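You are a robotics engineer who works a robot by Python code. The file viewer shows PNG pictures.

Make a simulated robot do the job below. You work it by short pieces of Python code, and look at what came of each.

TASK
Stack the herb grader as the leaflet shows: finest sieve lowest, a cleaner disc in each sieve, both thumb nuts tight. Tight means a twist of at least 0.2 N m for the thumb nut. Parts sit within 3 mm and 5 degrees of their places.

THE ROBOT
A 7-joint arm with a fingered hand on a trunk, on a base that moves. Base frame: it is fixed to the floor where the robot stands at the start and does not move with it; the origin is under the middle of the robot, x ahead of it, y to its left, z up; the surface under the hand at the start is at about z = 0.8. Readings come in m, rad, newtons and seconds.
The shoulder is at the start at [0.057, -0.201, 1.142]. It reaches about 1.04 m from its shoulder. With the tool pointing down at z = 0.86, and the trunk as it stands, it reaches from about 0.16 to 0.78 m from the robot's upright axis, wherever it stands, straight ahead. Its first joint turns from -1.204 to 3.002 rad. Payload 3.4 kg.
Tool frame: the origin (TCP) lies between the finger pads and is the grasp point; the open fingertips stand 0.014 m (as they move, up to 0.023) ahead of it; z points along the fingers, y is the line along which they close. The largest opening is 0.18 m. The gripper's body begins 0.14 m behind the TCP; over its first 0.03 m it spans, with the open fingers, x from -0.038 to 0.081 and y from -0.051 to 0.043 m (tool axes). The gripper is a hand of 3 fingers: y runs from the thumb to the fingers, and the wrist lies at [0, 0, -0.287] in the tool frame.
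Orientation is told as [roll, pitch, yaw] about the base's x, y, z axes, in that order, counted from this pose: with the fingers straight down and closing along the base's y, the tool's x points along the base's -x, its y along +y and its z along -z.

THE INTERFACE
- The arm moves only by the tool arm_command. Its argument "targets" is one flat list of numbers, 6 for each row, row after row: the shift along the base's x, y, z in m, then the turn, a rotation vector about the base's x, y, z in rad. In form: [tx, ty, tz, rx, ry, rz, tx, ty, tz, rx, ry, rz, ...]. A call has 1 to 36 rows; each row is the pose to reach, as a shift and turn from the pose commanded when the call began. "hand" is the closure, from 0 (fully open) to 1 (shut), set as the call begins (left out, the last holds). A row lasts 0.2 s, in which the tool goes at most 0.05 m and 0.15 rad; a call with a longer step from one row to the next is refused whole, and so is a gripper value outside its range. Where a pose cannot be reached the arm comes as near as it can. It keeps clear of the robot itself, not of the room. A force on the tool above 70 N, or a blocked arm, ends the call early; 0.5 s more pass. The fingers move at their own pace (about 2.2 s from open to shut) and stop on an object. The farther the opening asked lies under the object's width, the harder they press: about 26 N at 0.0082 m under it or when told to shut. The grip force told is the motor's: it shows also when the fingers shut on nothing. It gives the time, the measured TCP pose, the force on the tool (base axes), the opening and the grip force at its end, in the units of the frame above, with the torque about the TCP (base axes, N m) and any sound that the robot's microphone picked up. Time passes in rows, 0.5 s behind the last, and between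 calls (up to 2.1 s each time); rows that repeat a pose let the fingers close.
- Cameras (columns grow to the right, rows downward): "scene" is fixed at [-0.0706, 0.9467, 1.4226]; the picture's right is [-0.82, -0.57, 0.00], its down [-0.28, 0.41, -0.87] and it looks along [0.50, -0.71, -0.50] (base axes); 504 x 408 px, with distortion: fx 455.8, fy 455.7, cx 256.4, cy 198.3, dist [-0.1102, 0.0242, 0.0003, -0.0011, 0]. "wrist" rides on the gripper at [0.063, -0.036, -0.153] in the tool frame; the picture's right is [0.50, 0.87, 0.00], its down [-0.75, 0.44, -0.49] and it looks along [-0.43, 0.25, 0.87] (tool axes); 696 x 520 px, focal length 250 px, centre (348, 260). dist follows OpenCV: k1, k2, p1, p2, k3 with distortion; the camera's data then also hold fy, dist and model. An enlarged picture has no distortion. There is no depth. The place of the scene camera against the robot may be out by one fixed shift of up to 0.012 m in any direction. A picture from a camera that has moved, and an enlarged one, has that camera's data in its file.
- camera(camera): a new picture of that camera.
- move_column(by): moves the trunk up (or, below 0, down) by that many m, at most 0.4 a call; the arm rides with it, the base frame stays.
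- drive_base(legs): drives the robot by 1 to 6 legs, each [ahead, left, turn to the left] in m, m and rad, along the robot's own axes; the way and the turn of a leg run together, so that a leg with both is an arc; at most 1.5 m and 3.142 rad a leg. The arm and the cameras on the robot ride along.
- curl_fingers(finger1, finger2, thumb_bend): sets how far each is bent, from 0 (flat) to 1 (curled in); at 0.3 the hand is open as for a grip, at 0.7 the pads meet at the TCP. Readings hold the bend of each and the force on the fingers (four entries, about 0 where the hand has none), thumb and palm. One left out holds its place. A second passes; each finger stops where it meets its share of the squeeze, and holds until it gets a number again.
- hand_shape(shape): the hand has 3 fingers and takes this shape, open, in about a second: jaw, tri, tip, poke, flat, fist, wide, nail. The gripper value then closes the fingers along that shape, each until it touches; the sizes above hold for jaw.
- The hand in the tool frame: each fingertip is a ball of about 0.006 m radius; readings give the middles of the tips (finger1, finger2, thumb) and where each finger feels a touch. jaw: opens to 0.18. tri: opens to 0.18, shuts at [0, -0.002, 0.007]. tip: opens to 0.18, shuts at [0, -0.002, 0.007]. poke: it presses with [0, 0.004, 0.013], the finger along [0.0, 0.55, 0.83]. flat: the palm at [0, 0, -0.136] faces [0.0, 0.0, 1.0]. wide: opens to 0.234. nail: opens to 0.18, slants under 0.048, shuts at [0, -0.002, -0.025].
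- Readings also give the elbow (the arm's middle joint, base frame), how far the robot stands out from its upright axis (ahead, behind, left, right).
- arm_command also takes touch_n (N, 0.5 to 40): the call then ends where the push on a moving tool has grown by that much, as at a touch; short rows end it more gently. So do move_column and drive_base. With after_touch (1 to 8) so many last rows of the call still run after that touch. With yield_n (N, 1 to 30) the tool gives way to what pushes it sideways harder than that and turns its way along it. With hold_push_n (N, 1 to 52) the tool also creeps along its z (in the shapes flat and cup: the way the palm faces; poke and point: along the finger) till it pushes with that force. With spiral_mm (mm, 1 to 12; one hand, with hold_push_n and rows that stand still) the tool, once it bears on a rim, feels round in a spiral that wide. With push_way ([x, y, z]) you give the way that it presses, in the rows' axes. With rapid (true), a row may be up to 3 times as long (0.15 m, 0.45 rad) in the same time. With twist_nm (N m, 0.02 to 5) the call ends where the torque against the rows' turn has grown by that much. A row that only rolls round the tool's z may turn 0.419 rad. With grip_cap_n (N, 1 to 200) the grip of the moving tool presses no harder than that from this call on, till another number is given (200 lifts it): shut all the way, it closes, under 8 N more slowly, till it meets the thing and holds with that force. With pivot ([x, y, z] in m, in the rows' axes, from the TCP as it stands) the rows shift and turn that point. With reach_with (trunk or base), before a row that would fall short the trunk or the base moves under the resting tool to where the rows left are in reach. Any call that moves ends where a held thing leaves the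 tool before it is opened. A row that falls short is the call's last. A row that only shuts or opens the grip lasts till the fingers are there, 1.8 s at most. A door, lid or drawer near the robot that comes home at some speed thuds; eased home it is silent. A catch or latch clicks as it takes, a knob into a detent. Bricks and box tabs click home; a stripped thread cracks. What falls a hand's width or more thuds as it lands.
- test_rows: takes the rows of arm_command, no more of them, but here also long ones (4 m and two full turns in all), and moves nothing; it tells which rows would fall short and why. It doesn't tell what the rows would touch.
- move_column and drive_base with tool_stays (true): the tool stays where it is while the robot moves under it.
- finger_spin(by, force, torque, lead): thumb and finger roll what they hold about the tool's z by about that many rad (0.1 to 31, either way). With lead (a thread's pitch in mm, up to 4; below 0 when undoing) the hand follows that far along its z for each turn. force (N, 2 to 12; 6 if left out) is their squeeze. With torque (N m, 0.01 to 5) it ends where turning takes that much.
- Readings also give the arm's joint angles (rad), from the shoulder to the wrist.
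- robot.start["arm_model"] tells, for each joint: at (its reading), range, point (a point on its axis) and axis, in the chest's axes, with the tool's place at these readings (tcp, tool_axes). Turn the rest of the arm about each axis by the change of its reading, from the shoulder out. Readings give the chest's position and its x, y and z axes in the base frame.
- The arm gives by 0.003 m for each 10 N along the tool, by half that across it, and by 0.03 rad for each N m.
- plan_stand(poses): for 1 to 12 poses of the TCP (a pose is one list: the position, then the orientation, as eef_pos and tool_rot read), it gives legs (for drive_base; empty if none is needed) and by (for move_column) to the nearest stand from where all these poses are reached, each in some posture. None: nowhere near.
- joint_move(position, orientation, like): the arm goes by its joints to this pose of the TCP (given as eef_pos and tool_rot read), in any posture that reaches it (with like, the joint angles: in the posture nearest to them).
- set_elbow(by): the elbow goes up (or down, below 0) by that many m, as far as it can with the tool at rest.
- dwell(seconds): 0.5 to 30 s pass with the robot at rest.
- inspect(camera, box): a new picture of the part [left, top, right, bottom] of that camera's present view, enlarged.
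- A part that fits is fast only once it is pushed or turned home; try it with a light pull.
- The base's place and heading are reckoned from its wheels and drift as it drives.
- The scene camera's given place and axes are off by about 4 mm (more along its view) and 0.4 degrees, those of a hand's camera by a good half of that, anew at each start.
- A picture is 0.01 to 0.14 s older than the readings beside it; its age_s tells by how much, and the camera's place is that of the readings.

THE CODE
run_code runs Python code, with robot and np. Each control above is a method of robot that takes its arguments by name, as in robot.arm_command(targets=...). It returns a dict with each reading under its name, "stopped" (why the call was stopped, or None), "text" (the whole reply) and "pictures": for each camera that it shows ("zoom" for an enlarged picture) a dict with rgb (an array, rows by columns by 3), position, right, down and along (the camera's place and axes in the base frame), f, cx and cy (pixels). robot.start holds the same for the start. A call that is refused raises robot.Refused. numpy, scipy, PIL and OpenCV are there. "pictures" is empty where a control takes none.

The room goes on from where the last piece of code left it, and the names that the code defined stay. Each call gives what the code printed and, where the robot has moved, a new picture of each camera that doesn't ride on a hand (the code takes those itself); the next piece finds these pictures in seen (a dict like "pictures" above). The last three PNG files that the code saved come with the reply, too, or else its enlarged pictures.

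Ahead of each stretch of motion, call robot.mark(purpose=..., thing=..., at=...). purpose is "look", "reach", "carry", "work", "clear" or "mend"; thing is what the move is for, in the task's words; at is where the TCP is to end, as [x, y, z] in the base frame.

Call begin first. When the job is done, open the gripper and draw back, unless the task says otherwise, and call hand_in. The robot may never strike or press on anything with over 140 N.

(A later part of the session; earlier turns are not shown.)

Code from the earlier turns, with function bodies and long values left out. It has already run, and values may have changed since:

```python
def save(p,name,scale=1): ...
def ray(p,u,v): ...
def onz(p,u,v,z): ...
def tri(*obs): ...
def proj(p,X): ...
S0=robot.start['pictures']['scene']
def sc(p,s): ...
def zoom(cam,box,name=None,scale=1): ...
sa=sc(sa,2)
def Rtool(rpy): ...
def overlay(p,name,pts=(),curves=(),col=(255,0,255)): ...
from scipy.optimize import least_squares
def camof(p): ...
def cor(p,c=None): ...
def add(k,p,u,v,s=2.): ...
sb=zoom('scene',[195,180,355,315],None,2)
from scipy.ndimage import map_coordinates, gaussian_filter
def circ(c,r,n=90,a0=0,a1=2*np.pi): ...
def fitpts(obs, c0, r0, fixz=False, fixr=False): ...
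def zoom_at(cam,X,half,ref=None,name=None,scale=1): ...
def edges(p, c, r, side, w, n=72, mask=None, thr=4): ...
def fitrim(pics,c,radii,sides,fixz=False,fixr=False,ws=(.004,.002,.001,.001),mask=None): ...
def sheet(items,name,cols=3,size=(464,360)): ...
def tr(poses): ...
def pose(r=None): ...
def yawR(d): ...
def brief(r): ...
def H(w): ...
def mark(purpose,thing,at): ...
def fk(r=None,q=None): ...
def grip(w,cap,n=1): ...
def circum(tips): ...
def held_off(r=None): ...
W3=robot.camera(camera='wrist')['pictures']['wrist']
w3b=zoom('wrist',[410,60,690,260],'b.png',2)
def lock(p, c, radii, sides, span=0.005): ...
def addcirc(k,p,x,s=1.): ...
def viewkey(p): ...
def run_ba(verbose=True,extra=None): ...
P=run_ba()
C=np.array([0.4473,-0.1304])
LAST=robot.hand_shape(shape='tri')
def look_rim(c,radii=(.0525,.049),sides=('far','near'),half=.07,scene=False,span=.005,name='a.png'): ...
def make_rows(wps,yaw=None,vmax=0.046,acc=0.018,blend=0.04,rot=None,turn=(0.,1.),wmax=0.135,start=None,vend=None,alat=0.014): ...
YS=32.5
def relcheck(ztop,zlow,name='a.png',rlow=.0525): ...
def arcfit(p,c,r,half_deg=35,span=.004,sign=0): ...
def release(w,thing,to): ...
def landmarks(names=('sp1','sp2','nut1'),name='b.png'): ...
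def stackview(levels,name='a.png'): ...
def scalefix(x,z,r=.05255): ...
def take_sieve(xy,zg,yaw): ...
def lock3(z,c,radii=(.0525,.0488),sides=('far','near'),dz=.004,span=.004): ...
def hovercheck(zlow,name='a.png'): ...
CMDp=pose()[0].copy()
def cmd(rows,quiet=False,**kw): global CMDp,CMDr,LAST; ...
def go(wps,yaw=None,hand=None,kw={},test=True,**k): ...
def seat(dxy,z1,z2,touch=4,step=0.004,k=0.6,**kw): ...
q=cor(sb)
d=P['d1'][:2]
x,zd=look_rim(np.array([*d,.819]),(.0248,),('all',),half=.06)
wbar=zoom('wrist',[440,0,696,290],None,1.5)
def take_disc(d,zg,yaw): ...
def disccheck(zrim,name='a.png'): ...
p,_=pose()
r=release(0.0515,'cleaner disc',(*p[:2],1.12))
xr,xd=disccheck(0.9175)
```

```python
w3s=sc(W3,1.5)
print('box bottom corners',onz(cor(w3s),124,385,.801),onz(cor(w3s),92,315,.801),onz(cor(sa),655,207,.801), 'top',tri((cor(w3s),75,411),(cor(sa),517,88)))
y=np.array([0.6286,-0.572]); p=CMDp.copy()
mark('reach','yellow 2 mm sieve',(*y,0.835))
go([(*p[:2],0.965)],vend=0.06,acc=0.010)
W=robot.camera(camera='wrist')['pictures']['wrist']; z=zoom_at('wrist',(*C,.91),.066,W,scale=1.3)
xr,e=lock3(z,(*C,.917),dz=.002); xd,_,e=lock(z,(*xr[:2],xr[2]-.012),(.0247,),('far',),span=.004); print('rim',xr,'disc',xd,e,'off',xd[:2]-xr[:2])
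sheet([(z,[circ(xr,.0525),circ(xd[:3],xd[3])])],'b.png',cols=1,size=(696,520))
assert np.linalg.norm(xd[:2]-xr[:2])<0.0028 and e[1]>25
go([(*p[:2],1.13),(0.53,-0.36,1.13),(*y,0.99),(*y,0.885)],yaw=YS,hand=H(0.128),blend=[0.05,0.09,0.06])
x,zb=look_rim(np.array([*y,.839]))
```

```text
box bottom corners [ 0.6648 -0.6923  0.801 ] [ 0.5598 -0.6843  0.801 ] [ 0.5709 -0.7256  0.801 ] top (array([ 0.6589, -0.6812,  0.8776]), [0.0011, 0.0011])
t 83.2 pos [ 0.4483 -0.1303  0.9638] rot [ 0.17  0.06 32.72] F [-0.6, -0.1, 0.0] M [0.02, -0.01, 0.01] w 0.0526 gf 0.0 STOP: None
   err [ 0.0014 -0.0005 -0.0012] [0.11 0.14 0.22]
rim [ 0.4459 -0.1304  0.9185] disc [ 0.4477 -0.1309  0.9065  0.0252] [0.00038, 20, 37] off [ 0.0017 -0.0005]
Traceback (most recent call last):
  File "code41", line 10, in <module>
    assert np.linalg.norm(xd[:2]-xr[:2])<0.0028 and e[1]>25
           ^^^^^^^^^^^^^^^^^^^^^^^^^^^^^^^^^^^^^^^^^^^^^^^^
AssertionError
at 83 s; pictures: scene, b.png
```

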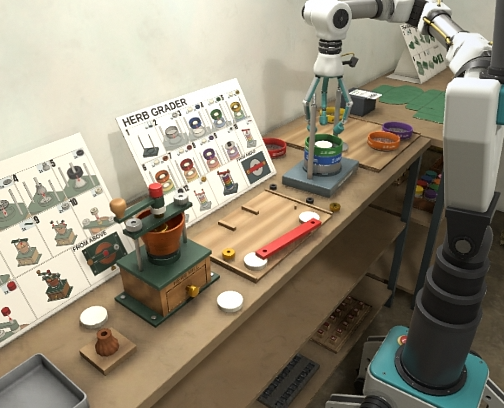

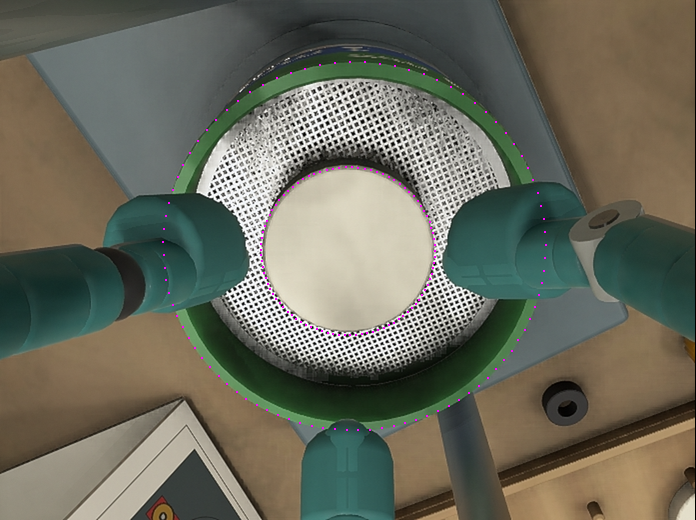

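```python
go([(*p[:2],1.13),(0.53,-0.36,1.13),(*y,0.99),(*y,0.885)],yaw=YS,hand=H(0.128),blend=[0.05,0.09,0.06])
x,zb=look_rim(np.array([*y,.839])); print(scalefix(x,zb))
```

```text
t 88.3 pos [ 0.6268 -0.5722  0.883 ] rot [ 0.17  0.17 32.72] F [0.0, 0.2, -0.6] M [-0.01, 0.01, -0.03] w 0.1263 gf 0.0 STOP: None
   err [-0.0018 -0.0002 -0.002 ] [0.05 0.24 0.22]
rim [ 0.6281 -0.5738  0.839   0.0525  0.0487] [3e-05, 67, 69] rel [ 0.0013 -0.0016 -0.044 ]
[ 0.6282 -0.5737  0.8387]
at 88 s; pictures: scene, a.png
```

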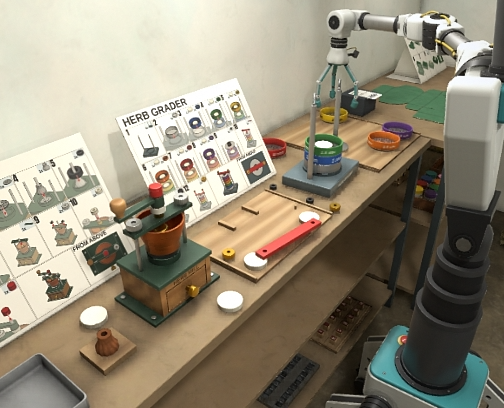

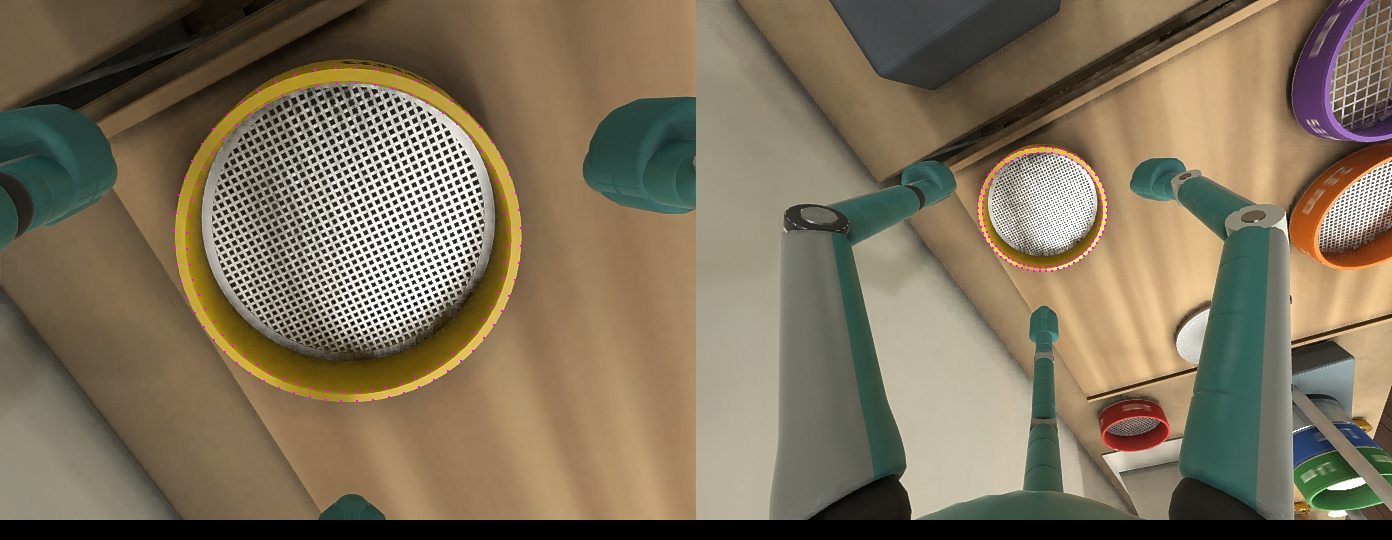

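```python
y=scalefix(x,zb)[:2]
take_sieve(y+[0.001,0],0.836,YS)
mark('carry','yellow 2 mm sieve',(*C,0.939))
p=CMDp.copy()
go([(*p[:2],0.94),(0.51,-0.32,1.14),(*C,1.14),(*C,0.959)],yaw=YS,blend=[0.07,0.08,0.04])
xc,cr=hovercheck(0.9175)
```

```text
t 89.6 pos [ 0.6281 -0.5755  0.8342] rot [ 0.17  0.17 32.72] F [-0.1, -0.6, 0.4] M [-0.01, 0.03, -0.01] w 0.1263 gf 0.1 STOP: None
   err [-0.0011 -0.0018 -0.0018] [0.05 0.24 0.22]
t 90.8 pos [ 0.6282 -0.5754  0.8342] rot [ 0.17  0.17 32.72] F [-0.2, 0.1, 0.0] M [0.04, 0.01, 0.01] w 0.097 gf 7.6 STOP: None
   err [-0.001  -0.0017 -0.0018] [0.05 0.24 0.22]
ff [6.4, 6.5, 0.0, 0.0, 6.6, 0.0] tips [[0.0493, 0.0277, 0.0069], [-0.0483, 0.0272, 0.0074], [0.0003, -0.0551, 0.0066]]
[-0.0009  0.0002] 0.055700053600912076
t 95.5 pos [ 0.4472 -0.1306  0.9593] rot [ 0.17  0.17 32.72] F [-0.8, 0.8, -0.9] M [-0.01, 0.0, 0.03] w 0.0978 gf 7.7 STOP: None
   err [-0.0001 -0.0002  0.0003] [0.05 0.24 0.22]
held wrist [ 0.4473 -0.1318  0.9622] [5e-05, 71, 71] rel [ 0.0001 -0.0012  0.0029] tips [-0.0004  0.0005]
ring arc [(np.float64(23.4), array([ 0.4471, -0.1318])), (np.float64(9.4), array([ 0.4485, -0.1268])), (np.float64(7.3), array([ 0.4457, -0.1266]))]
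at 96 s; pictures: scene, a.png
```

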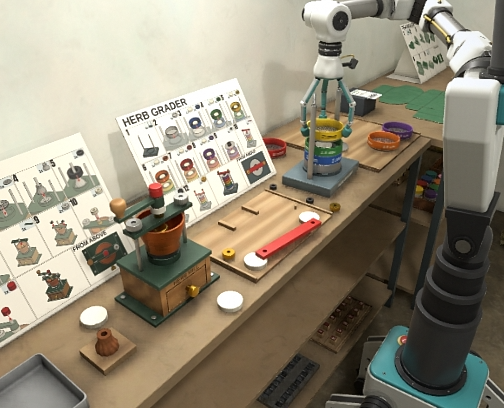

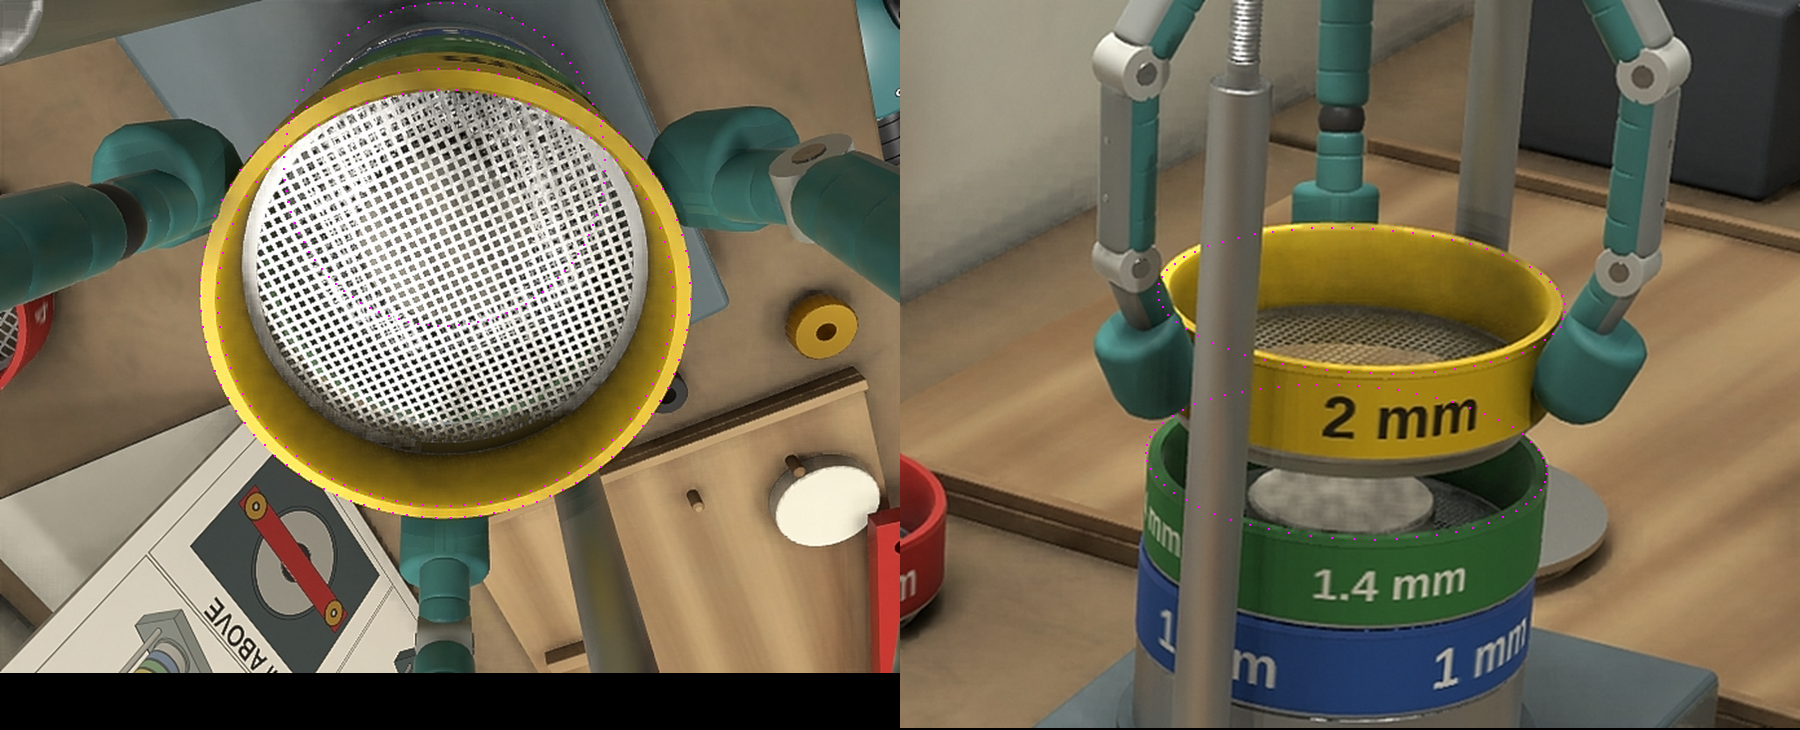

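```python
r=seat(cr-xc[:2]+[0,0.0003],0.949,0.932,touch=4)
xc,cr=hovercheck(0.9175); print(xc[:2]-cr)
```

```text
t 97.7 pos [ 0.4451 -0.1303  0.9382] rot [ 0.17  0.17 32.72] F [-0.2, -0.1, 1.1] M [-0.02, 0.0, 0.03] w 0.0969 gf 8.6 STOP: stopped in row 8: the force on the tool changed by as much as was asked; the commanded pose now lies on the row's line, as far along as the tool got
   err [-0.002  -0.0001  0.    ] [0.05 0.24 0.22]
held wrist [ 0.4466 -0.1321  0.9432] [4e-05, 68, 71] rel [ 0.0015 -0.0018  0.005 ] tips [0.0003 0.0005]
ring arc [(np.float64(24.4), array([ 0.4475, -0.1318])), (np.float64(10.1), array([ 0.4487, -0.1266])), (np.float64(8.2), array([ 0.4479, -0.1332]))]
[-0.0009 -0.0003]
at 98 s; pictures: scene, a.png
```

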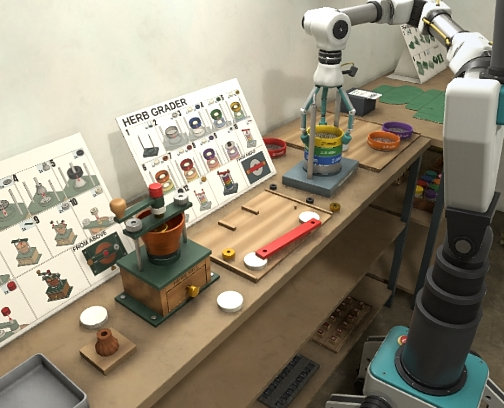

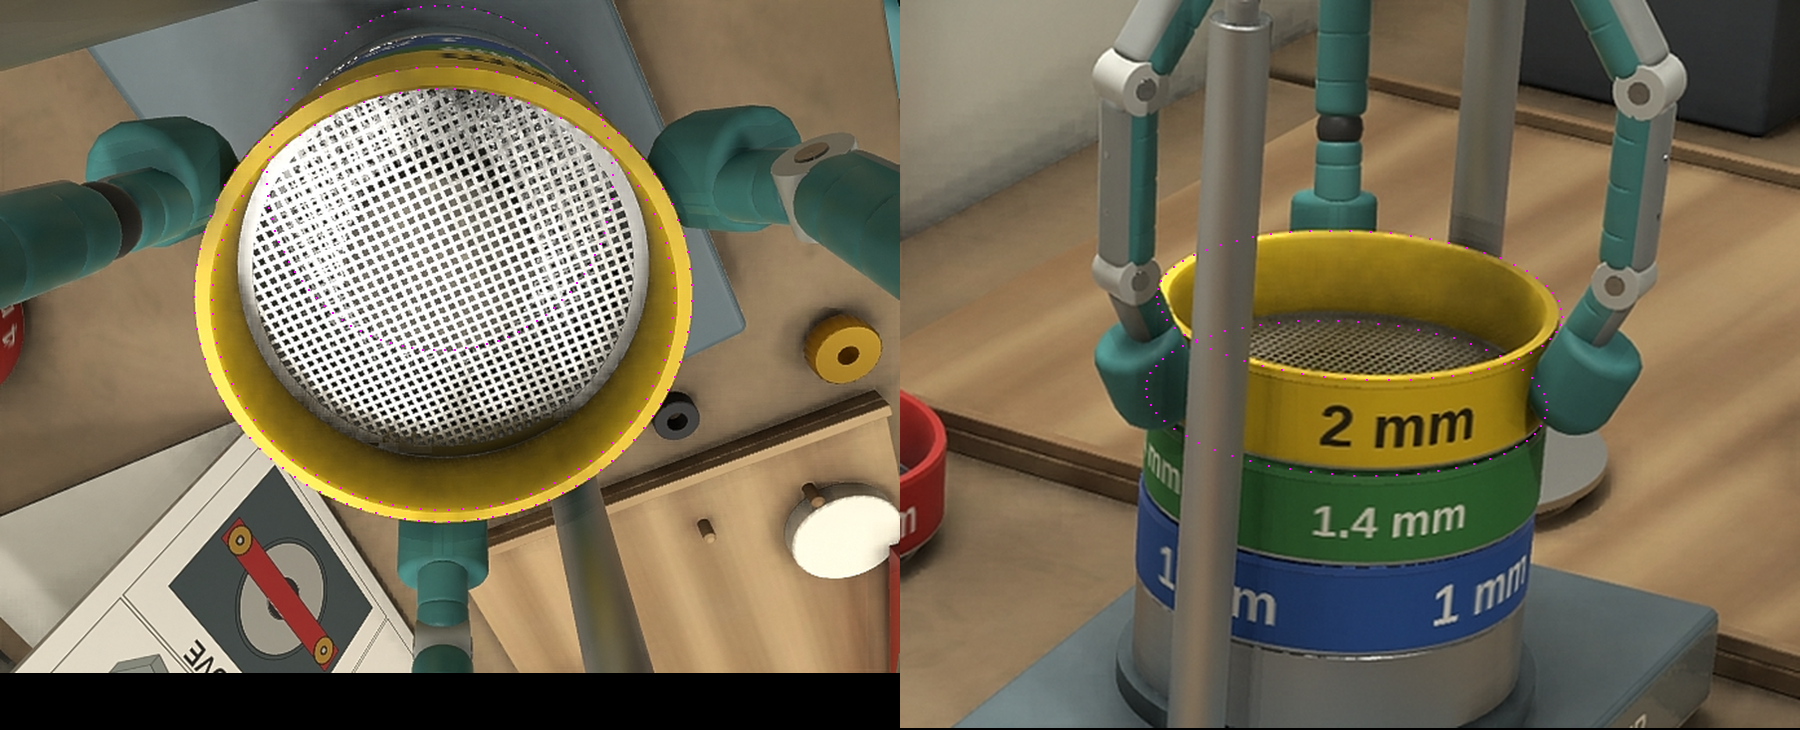

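```python
p=CMDp.copy(); release(0.125,'yellow 2 mm sieve',(*p[:2],1.12))
bc=(P['barhole1']+P['barhole2'])[:2]/2; bd=(P['barhole2']-P['barhole1'])[:2]; ba=np.degrees(np.arctan2(bd[1],bd[0])); print(bc,ba,np.linalg.norm(bd))
def ty(yaw): return np.array([-np.sin(np.radians(yaw)),np.cos(np.radians(yaw))])
t=bc+0.006*ty(ba)
mark('reach','red bar',(*t,0.832))
go([(*p[:2],1.135),(0.41,0.04,1.135),(*t,1.0),(*t,0.88)],yaw=ba,blend=[0.05,0.07,0.07],turn=(.3,.9))
print(LAST['joint angles'],LAST['elbow'])
W=robot.camera(camera='wrist')['pictures']['wrist']
def barpts(c,ang,z,L=.19,Wd=.025):
    a=np.radians(ang); e=np.array([np.cos(a),np.sin(a),0]); n=np.array([-e[1],e[0],0]); c=np.array([*c,z]); s=np.linspace(-1,1,30)[:,None]; s2=np.linspace(-1,1,6)[:,None]
    return [c+e*s*L/2+n*Wd/2,c+e*s*L/2-n*Wd/2,c+e*L/2+n*s2*Wd/2,c-e*L/2+n*s2*Wd/2,circ(c+e*.08,.0045,12),circ(c-e*.08,.0045,12)]
zb=zoom_at('wrist',(*bc,.83),.11,W,scale=1.5)
sheet([(zb,barpts(bc,ba,.830))],'a.png',cols=1,size=(1044,780))
```

```text
t 99.9 pos [ 0.4473 -0.1302  0.9367] rot [ 0.17  0.17 32.72] F [0.2, -0.1, 0.0] M [-0.02, 0.03, 0.01] w 0.1237 gf 0.1 STOP: None
   err [ 0.0002 -0.     -0.0015] [0.05 0.24 0.22]
[0.3458 0.2134] 79.24549468352758 0.1590314713880219
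t 104.2 pos [0.3395 0.213  0.8792] rot [-0.17  0.06 79.24] F [0.1, 0.1, -0.1] M [-0.01, -0.02, -0.01] w 0.1237 gf 0.1 STOP: None
   err [-0.0004 -0.0015 -0.0008] [-0.09 -0.16 -0.01]
[2.018, -0.131, -1.81, 1.656, -1.258, 1.278, 1.89] [0.4146, -0.1195, 1.2643]
at 104 s; pictures: scene, a.png
```

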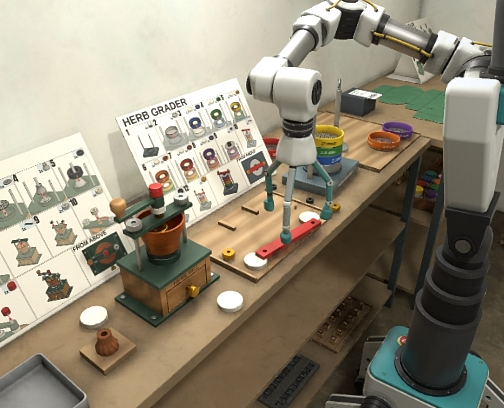

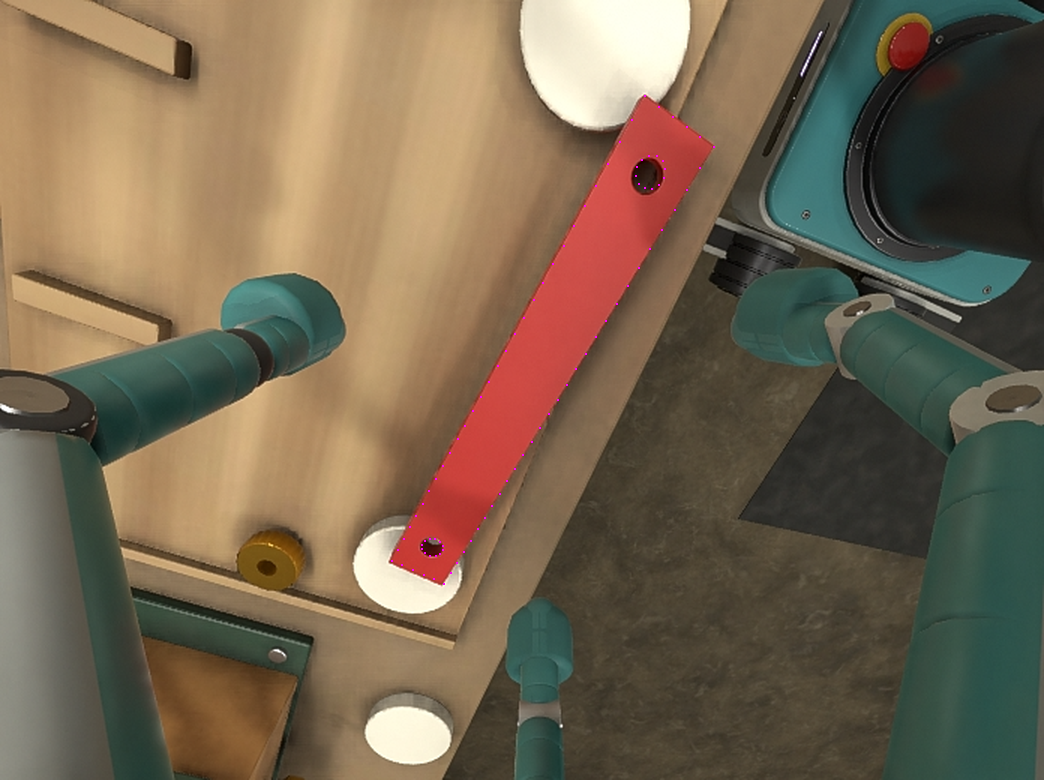

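```python
go([(*t,0.86),(*t,0.8325)],yaw=ba,hand=H(0.068),acc=0.008,vmax=0.012)
print(LAST['fingertips'])
r=grip(0.015,8); print(r.get('touch'))
W=robot.camera(camera='wrist')['pictures']['wrist']; zb=zoom_at('wrist',(*bc,.83),.11,W,scale=1.5)
zs=zoom_at('scene',(*bc,.83),.11,S0,scale=1.5)
sheet([(zb,barpts(bc,ba,.830)),(zs,barpts(bc,ba,.830))],'a.png',cols=2,size=(800,640))
```

```text
t 105.8 pos [0.3393 0.214  0.832 ] rot [-0.17  0.06 79.24] F [0.7, -0.5, 0.1] M [-0.01, 0.0, 0.01] w 0.068 gf 0.0 STOP: None
   err [-0.0006 -0.0005 -0.0005] [-0.09 -0.16 -0.01]
[[0.0335, 0.0193, 0.007], [-0.0353, 0.0196, 0.0068], [-0.0008, -0.0406, 0.0077]]
t 107.5 pos [0.3392 0.214  0.8315] rot [-0.17  0.06 79.24] F [-1.1, -0.4, -0.2] M [0.04, 0.03, -0.01] w 0.0333 gf 8.0 STOP: None
   err [-0.0007 -0.0005 -0.001 ] [-0.09 -0.16 -0.01]
ff [4.0, 4.2, 0.0, 0.0, 8.2, 0.1] tips [[0.013, 0.0113, 0.0057], [-0.0116, 0.0109, 0.0042], [0.0009, -0.0232, 0.0075]]
[[0.0119, 0.0058, 0.0047], [-0.0122, 0.0062, 0.0052], [-0.0002, -0.0192, 0.0058]]
at 107 s; pictures: scene, a.png
```

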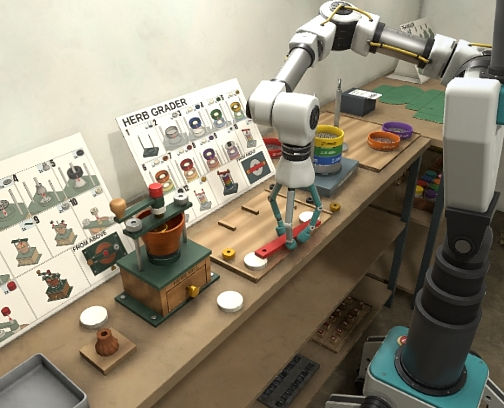

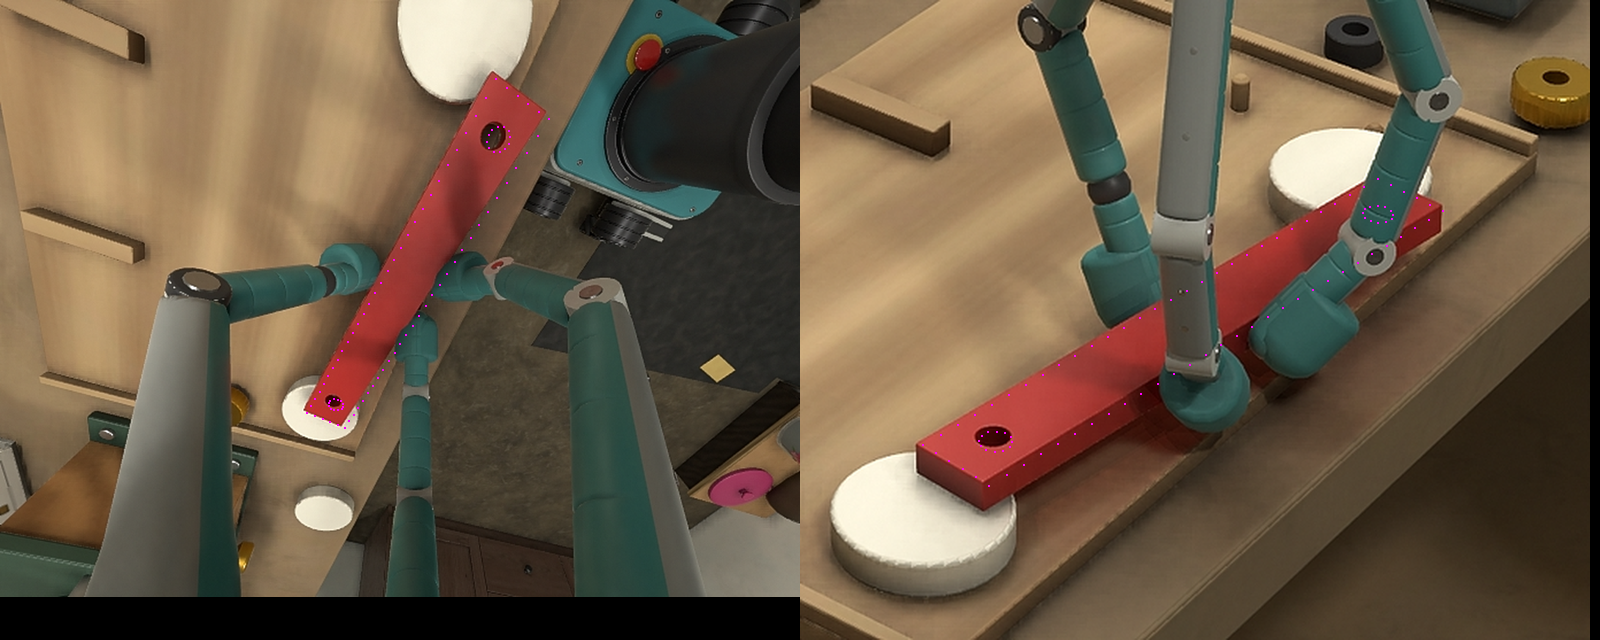

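```python
RA=87.7; rc=np.array([0.498,0.196]); t2=rc+0.006*ty(RA); p=CMDp.copy()
mark('carry','red bar',(*t2,0.83))
go([(*p[:2],0.875),(*t2,0.875),(*t2,0.842)],yaw=RA,blend=[0.03,0.025],vmax=0.03,acc=0.010,turn=(.2,.8))
print(LAST['finger forces'],LAST['fingertips'])
W=robot.camera(camera='wrist')['pictures']['wrist']; zb=zoom_at('wrist',(*rc,.84),.11,W,scale=1.5)
zs=zoom_at('scene',(*rc,.83),.11,S0,scale=1.5)
sheet([(zb,barpts(rc,RA,.8405)),(zs,barpts(rc,RA,.8405))],'a.png',cols=2,size=(800,640))
```

```text
t 110.2 pos [0.4925 0.1957 0.8415] rot [-0.06 -0.11 87.43] F [0.3, 0.0, -1.5] M [-0.02, 0.02, 0.02] w 0.033 gf 7.7 STOP: None
   err [ 0.0005 -0.0005 -0.0005] [ 0.11 -0.06 -0.27]
[4.1, 4.0, 0.0, 0.0, 8.2, 0.0] [[0.0107, 0.0106, 0.0054], [-0.0114, 0.0111, 0.0051], [-0.0001, -0.0242, 0.0076]]
at 110 s; pictures: scene, a.png
```

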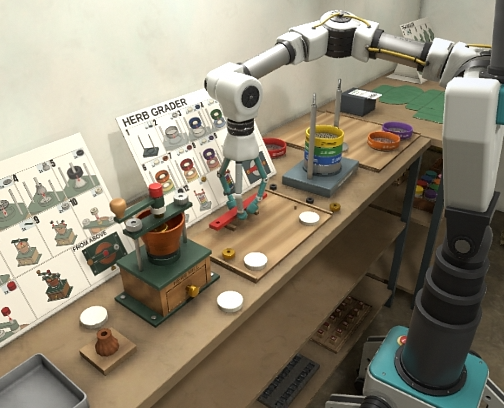

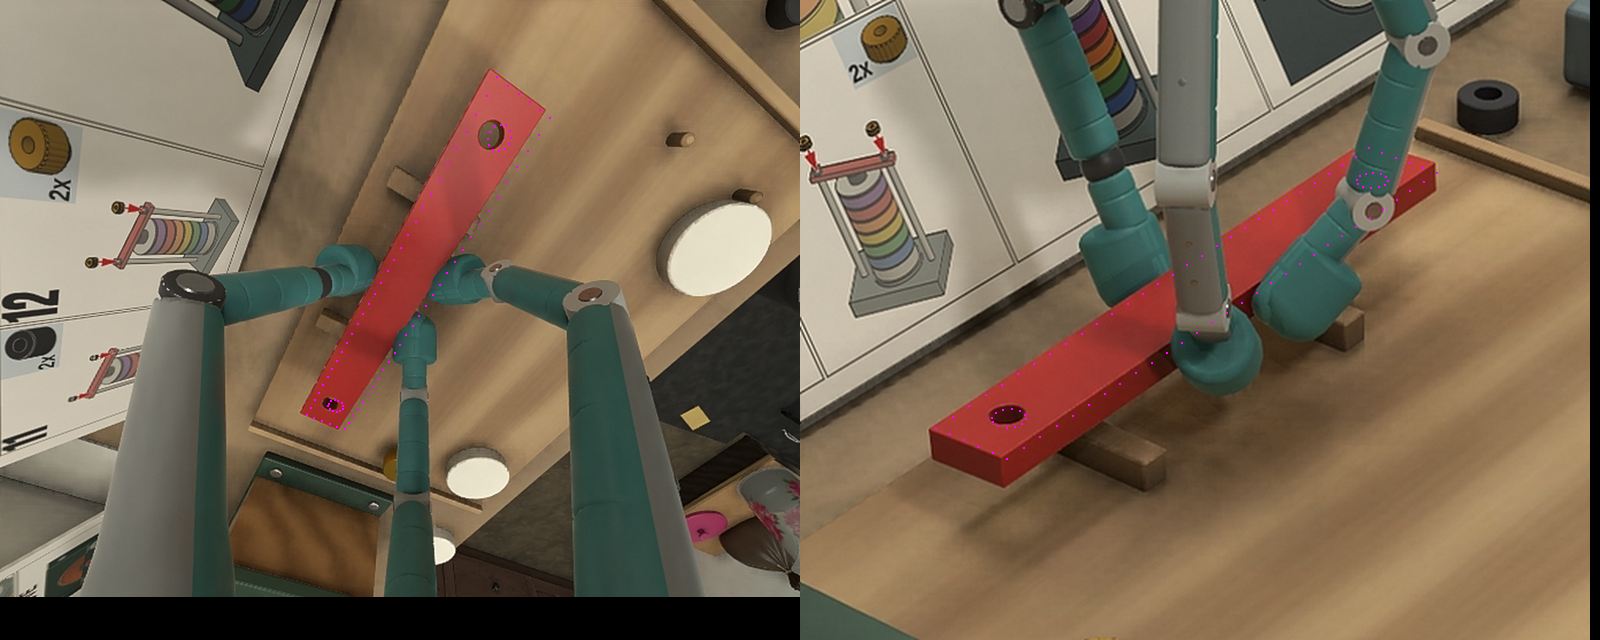

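```python
r=seat([0,0],0.836,0.825,touch=2.5,step=0.004,k=0)
p=CMDp.copy(); release(0.068,'red bar',(*p[:2],0.88))
d=P['d3'][:2]
mark('reach','cleaner disc',(*d,0.8235))
go([(*p[:2],0.885),(*d,0.885),(*d,0.862)],yaw=60,blend=[0.03,0.02],turn=(.25,.85))
x,zd=look_rim(np.array([*d,.819]),(.0248,),('all',),half=.06)
```

```text
t 112.0 pos [0.4918 0.1971 0.8278] rot [-0.17 -0.11 87.43] F [-0.4, 0.5, -0.6] M [0.0, 0.01, 0.0] w 0.0323 gf 7.7 STOP: stopped in row 5: the force on the tool changed by as much as was asked; the commanded pose now lies on the row's line, as far along as the tool got
   err [-0.0002  0.0009  0.    ] [ 0.11 -0.18 -0.27]
t 113.4 pos [0.4926 0.1946 0.8269] rot [-0.17 -0.11 87.43] F [-0.3, -1.0, 0.3] M [0.01, 0.01, 0.02] w 0.0685 gf 0.1 STOP: None
   err [ 0.0006 -0.0016 -0.0009] [ 0.11 -0.18 -0.27]
t 116.0 pos [0.3561 0.1048 0.8618] rot [ 0.23  0.   59.93] F [0.2, 0.3, -0.1] M [-0.01, 0.0, 0.03] w 0.0689 gf 0.1 STOP: None
   err [-0.0006  0.0001 -0.0002] [ 0.11  0.2  -0.07]
rim [0.3573 0.1048 0.819  0.0247] [5e-05, 72, 72] rel [ 0.0012  0.     -0.0428]
at 116 s; pictures: scene, a.png
```

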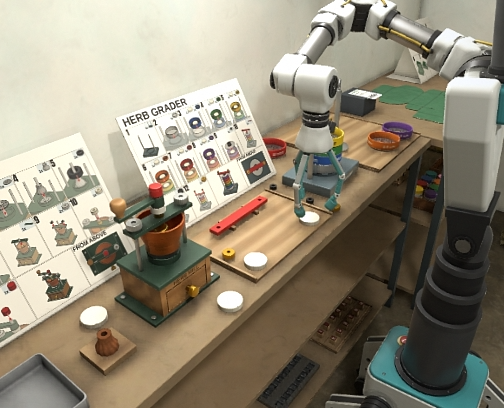

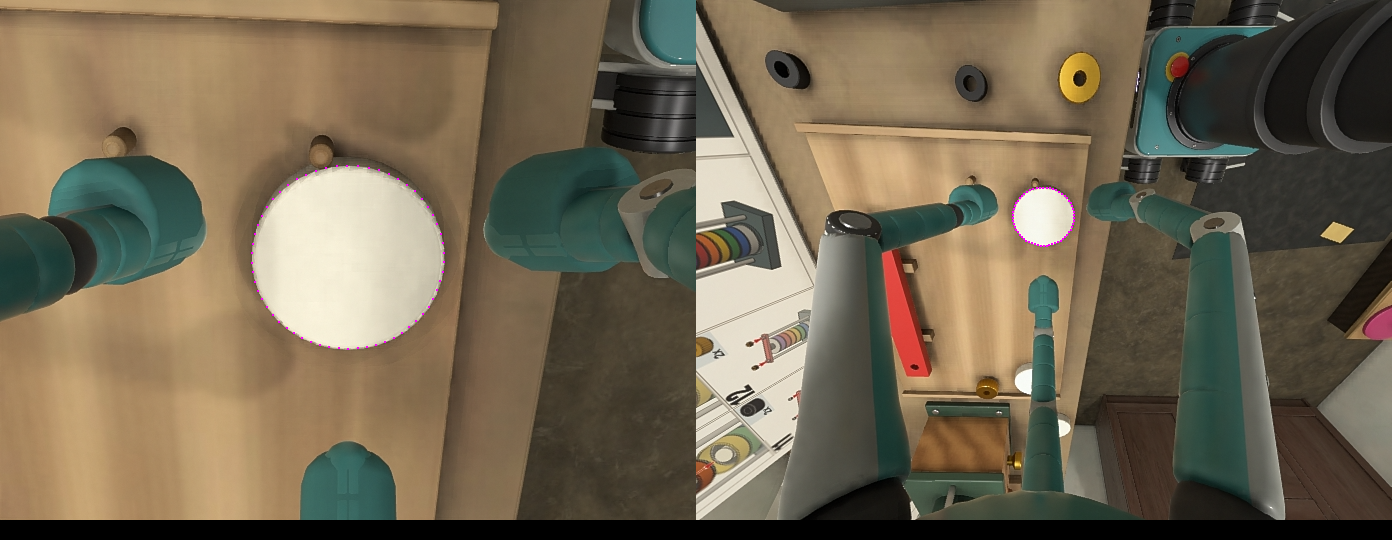

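```python
def take_disc(d,zg,yaw):
    h=None if abs(LAST['gripper_width']-0.066)<0.006 else H(0.066)
    go([(*d,zg+.026),(*d,zg)],yaw=yaw,hand=h,acc=0.008,vmax=0.014,turn=(0,.5))
    r=grip(0.035,6); o,rad=held_off(); print(o,rad)
    assert 0.027<rad<0.032 and min(r['finger forces'][0],r['finger forces'][1],r['finger forces'][4])>2
take_disc(x[:2]+[0.0003,0.0007],0.824,60)
mark('carry','cleaner disc',(*C,0.936))
p=CMDp.copy()
go([(*p[:2],0.98),(0.395,0.01,1.125),(*C,1.125),(*C,0.971)],yaw=YS,blend=[0.07,0.05,0.04],turn=(.15,.7))
xr,xd=disccheck(0.9435)
```

```text
t 117.5 pos [0.3565 0.1055 0.8222] rot [ 0.23  0.06 59.93] F [0.4, 0.4, -0.9] M [0.0, -0.01, 0.0] w 0.069 gf 0.2 STOP: None
   err [-0.0011 -0.     -0.0018] [ 0.07  0.23 -0.07]
t 118.7 pos [0.3568 0.1056 0.822 ] rot [ 0.11  0.   59.93] F [0.0, -1.2, -0.2] M [-0.04, -0.01, 0.0] w 0.0467 gf 6.5 STOP: None
   err [-0.0008  0.0001 -0.002 ] [ 0.06  0.1  -0.07]
ff [4.3, 4.8, 0.0, 0.0, 4.4, 0.0] tips [[0.0279, 0.0163, 0.0069], [-0.0228, 0.0132, 0.0073], [-0.0001, -0.0267, 0.0071]]
[-0.0031 -0.0021] 0.028578893721473136
t 123.1 pos [ 0.4478 -0.1316  0.9691] rot [ 0.    0.11 32.6 ] F [0.0, 0.7, -0.4] M [-0.06, -0.02, 0.0] w 0.0464 gf 6.2 STOP: None
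   err [ 0.0005 -0.0012 -0.0019] [-0.06  0.1   0.1 ]
rim [ 0.4466 -0.1308  0.9429] [6e-05, 47, 59]
disc [ 0.4446 -0.1317  0.9646  0.0254] [0.00013, 33, 39] rel [-0.0032 -0.0001 -0.0045] tips (array([-0.0031, -0.0008]), np.float64(0.028557058759916504))
ring arc (np.float64(25.2), array([ 0.4473, -0.1304])) rim off ring [-0.0007 -0.0004]
shift [0.002  0.0009]
at 123 s; pictures: scene, a.png
```

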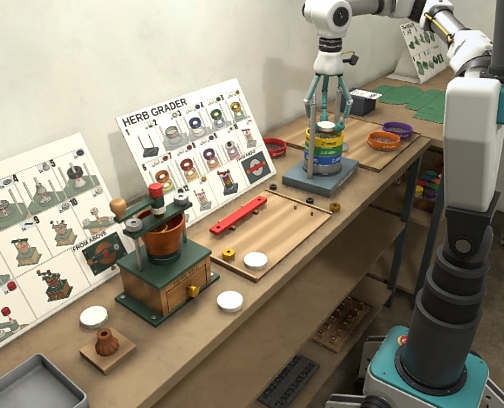

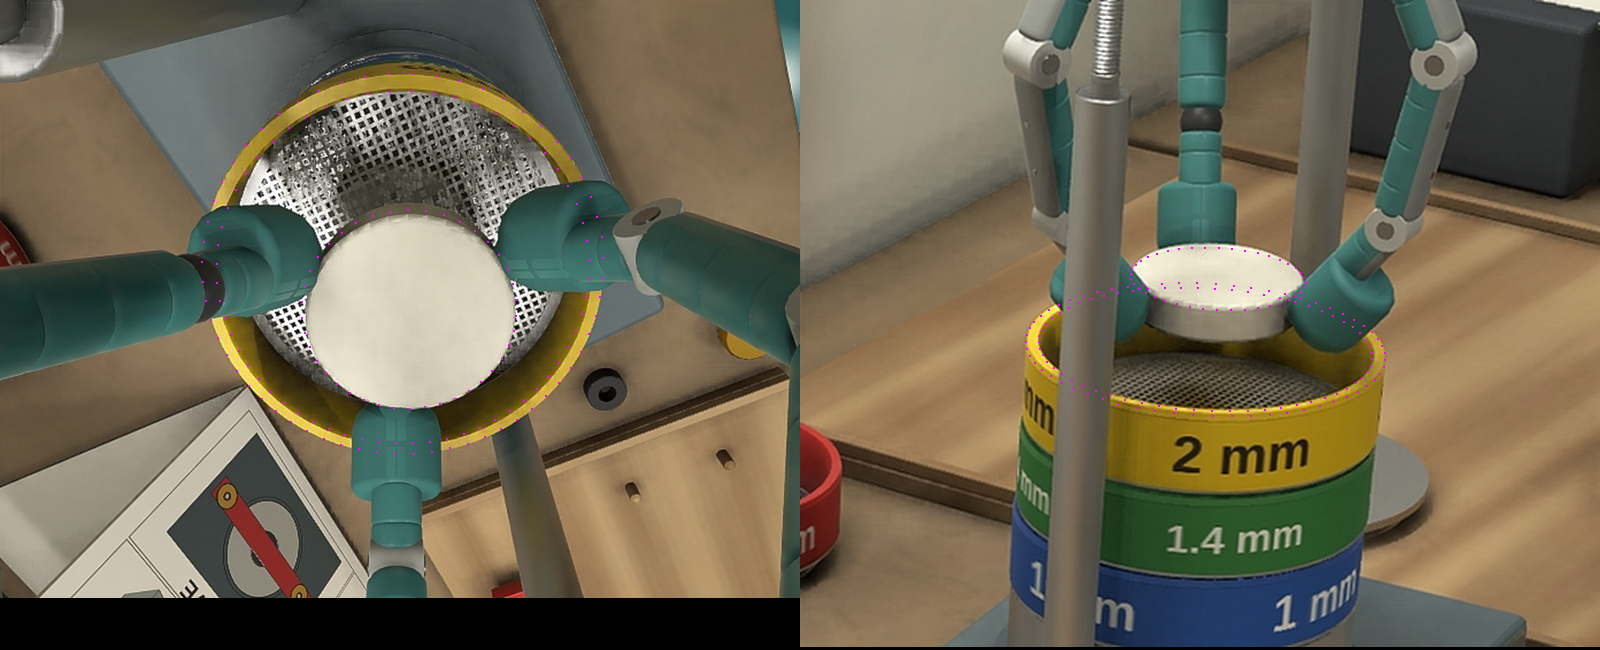

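```python
r=seat(xr[:2]-xd[:2]+[0.0003,0],0.957,0.93,touch=2.0,step=0.005); print(r['finger forces'],r['bend'],r['fingertips'])
assert pose()[0][2]<0.938
def ease_off(dr,thing):
    global LAST
    p,_=pose(); mark('clear',thing,(*p[:2],1.12))
    rr=np.linalg.norm(np.array(LAST['fingertips'])[:,:2],axis=1); b=0.3+(0.096-(rr+dr))/0.225; print('r',rr,'b',b)
    LAST=robot.curl_fingers(finger1=float(b[0]),finger2=float(b[1]),thumb_bend=float(b[2])); brief(LAST)
    print(LAST['finger forces'],LAST['bend'],np.linalg.norm(np.array(LAST['fingertips'])[:,:2],axis=1),LAST['fingertips'])
ease_off(0.003,'cleaner disc')
xr,xd=disccheck(0.9435)
```

```text
t 125.5 pos [ 0.4512 -0.1295  0.9358] rot [ 0.    0.11 32.6 ] F [-0.2, -0.4, 0.2] M [-0.03, 0.06, 0.02] w 0.0474 gf 6.1 STOP: stopped in row 9: the force on the tool changed by as much as was asked; the commanded pose now lies on the row's line, as far along as the tool got
   err [0.0013 0.0007 0.    ] [-0.06  0.1   0.1 ]
[3.6, 5.1, 0.0, 0.1, 4.9, 0.1] [0.58, 0.61, 0.6] [[0.0279, 0.0166, 0.0065], [-0.0228, 0.0132, 0.0073], [0.0004, -0.0274, 0.0063]]
r [0.0325 0.0263 0.0274] b [0.569  0.5962 0.5915]
t 126.5 pos [ 0.4504 -0.1299  0.937 ] rot [ 0.11  0.23 32.37] F [-0.4, -0.3, 2.7] M [0.05, 0.02, -0.03] w 0.0433 gf 3.0 STOP: None
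[2.9, 3.2, 0.0, 0.0, 0.0, 0.1] [0.56, 0.6, 0.59] [0.0363 0.0306 0.0299] [[0.0309, 0.019, 0.0076], [-0.0265, 0.0154, 0.0066], [-0.0002, -0.0299, 0.006]]
rim [ 0.4438 -0.1305  0.9418] [6e-05, 59, 63]
disc [ 0.4443 -0.1328  0.9325  0.0246] [0.0002, 27, 39] rel [-0.0061 -0.0029 -0.0045] tips (array([-0.0039,  0.0003]), np.float64(0.03239170931316208))
ring arc (np.float64(24.0), array([ 0.4457, -0.132 ])) rim off ring [-0.0019  0.0015]
shift [-0.0005  0.0024]
at 127 s; pictures: scene, a.png
```

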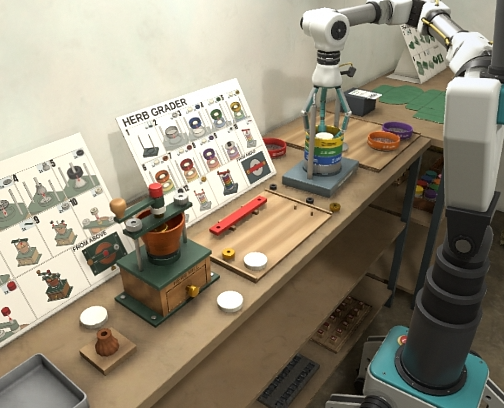

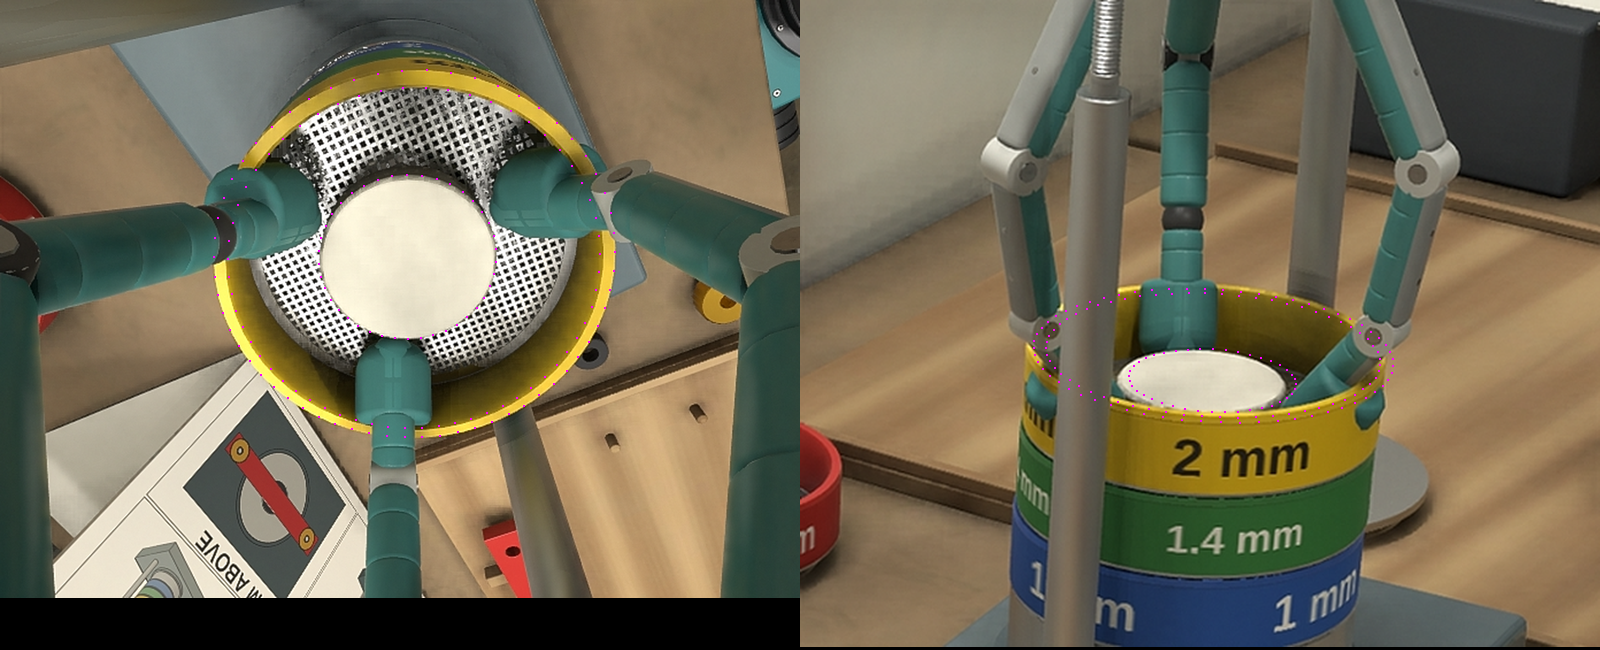

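```python
def fitdisc(z,c,r=.025):
    # outline of the cream disc by colour
    q=cor(z); img=np.asarray(z['rgb'],float); g=gaussian_filter(img,(1.5,1.5,0)); a=np.linspace(0,2*np.pi,90,endpoint=False); e=np.stack([np.cos(a),np.sin(a),0*a],1)
    out=[]
    for ei in e:
        t=np.linspace(r-.008,r+.006,71); uv=proj(q,np.array(c)+t[:,None]*ei)
        I=np.stack([map_coordinates(g[...,k],[uv[:,1],uv[:,0]],order=1) for k in range(3)],1); ref=I[:8].mean(0)
        d=np.linalg.norm(I-ref,axis=1); j=np.argmax(d>22)
        if j>0 and ref.min()>120: out.append(np.array(c)[:2]+t[j]*ei[:2])
    out=np.array(out); s=least_squares(lambda x:np.linalg.norm(out-x[:2],axis=1)-x[2],[*c[:2],r],loss='cauchy',f_scale=.0003,x_scale=.001)
    return np.array([*s.x[:2],c[2],s.x[2]]),int((np.abs(s.fun)<.0004).sum())
def aftercheck(zrim,name='b.png'):
    W=robot.camera(camera='wrist')['pictures']['wrist']; z=zoom_at('wrist',(*C,zrim-.005),.066,W,scale=1.3)
    xr,e=lock3(z,(*C,zrim),dz=.002); xd,n=fitdisc(z,np.array([*xr[:2],xr[2]-.0115]))
    d=cor(W)['position'][:2]-C; d/=np.linalg.norm(d); zl=zoom_at('wrist',(*(C+.045*d),.85),.045,W,scale=1.5); ra=arcfit(zl,(*C,.8403),.0571)
    print('rim',xr,e,'disc',xd,n,'| disc-rim',xd[:2]-xr[:2],'rim-ring',xr[:2]-ra[0][1],'disc-ring',xd[:2]-ra[0][1],ra[0][0])
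    zs=zoom_at('scene',(*C,(zrim+.84)/2),.1,S0,scale=1.3)
    sheet([(z,[circ(xr,.0525,60),circ(xd[:3],xd[3],40)]),(zs,[circ((*C,zrim),.0525,60),circ((*C,.8403),.0571,60)])],name,cols=2,size=(800,650)); return xr,xd,ra[0][1]
p=CMDp.copy()
go([(*p[:2],0.995)],vend=0.06,acc=0.010)
aftercheck(0.9435);
```

```text
t 127.6 pos [ 0.4506 -0.1303  0.9507] rot [ 0.06  0.11 32.49] F [0.8, -0.2, 1.2] M [0.0, 0.03, 0.02] w 0.0448 gf 0.1 STOP: stopped in row 4: the held thing left the tool; the commanded pose is now the measured one
   err [0. 0. 0.] [0. 0. 0.]
rim [ 0.4453 -0.1296  0.9423] [5e-05, 48, 58] disc [ 0.4464 -0.1305  0.9308  0.0238] 65 | disc-rim [ 0.001  -0.0009] rim-ring [-0.0018  0.0016] disc-ring [-0.0007  0.0007] 23.5
at 128 s; pictures: scene, b.png
```

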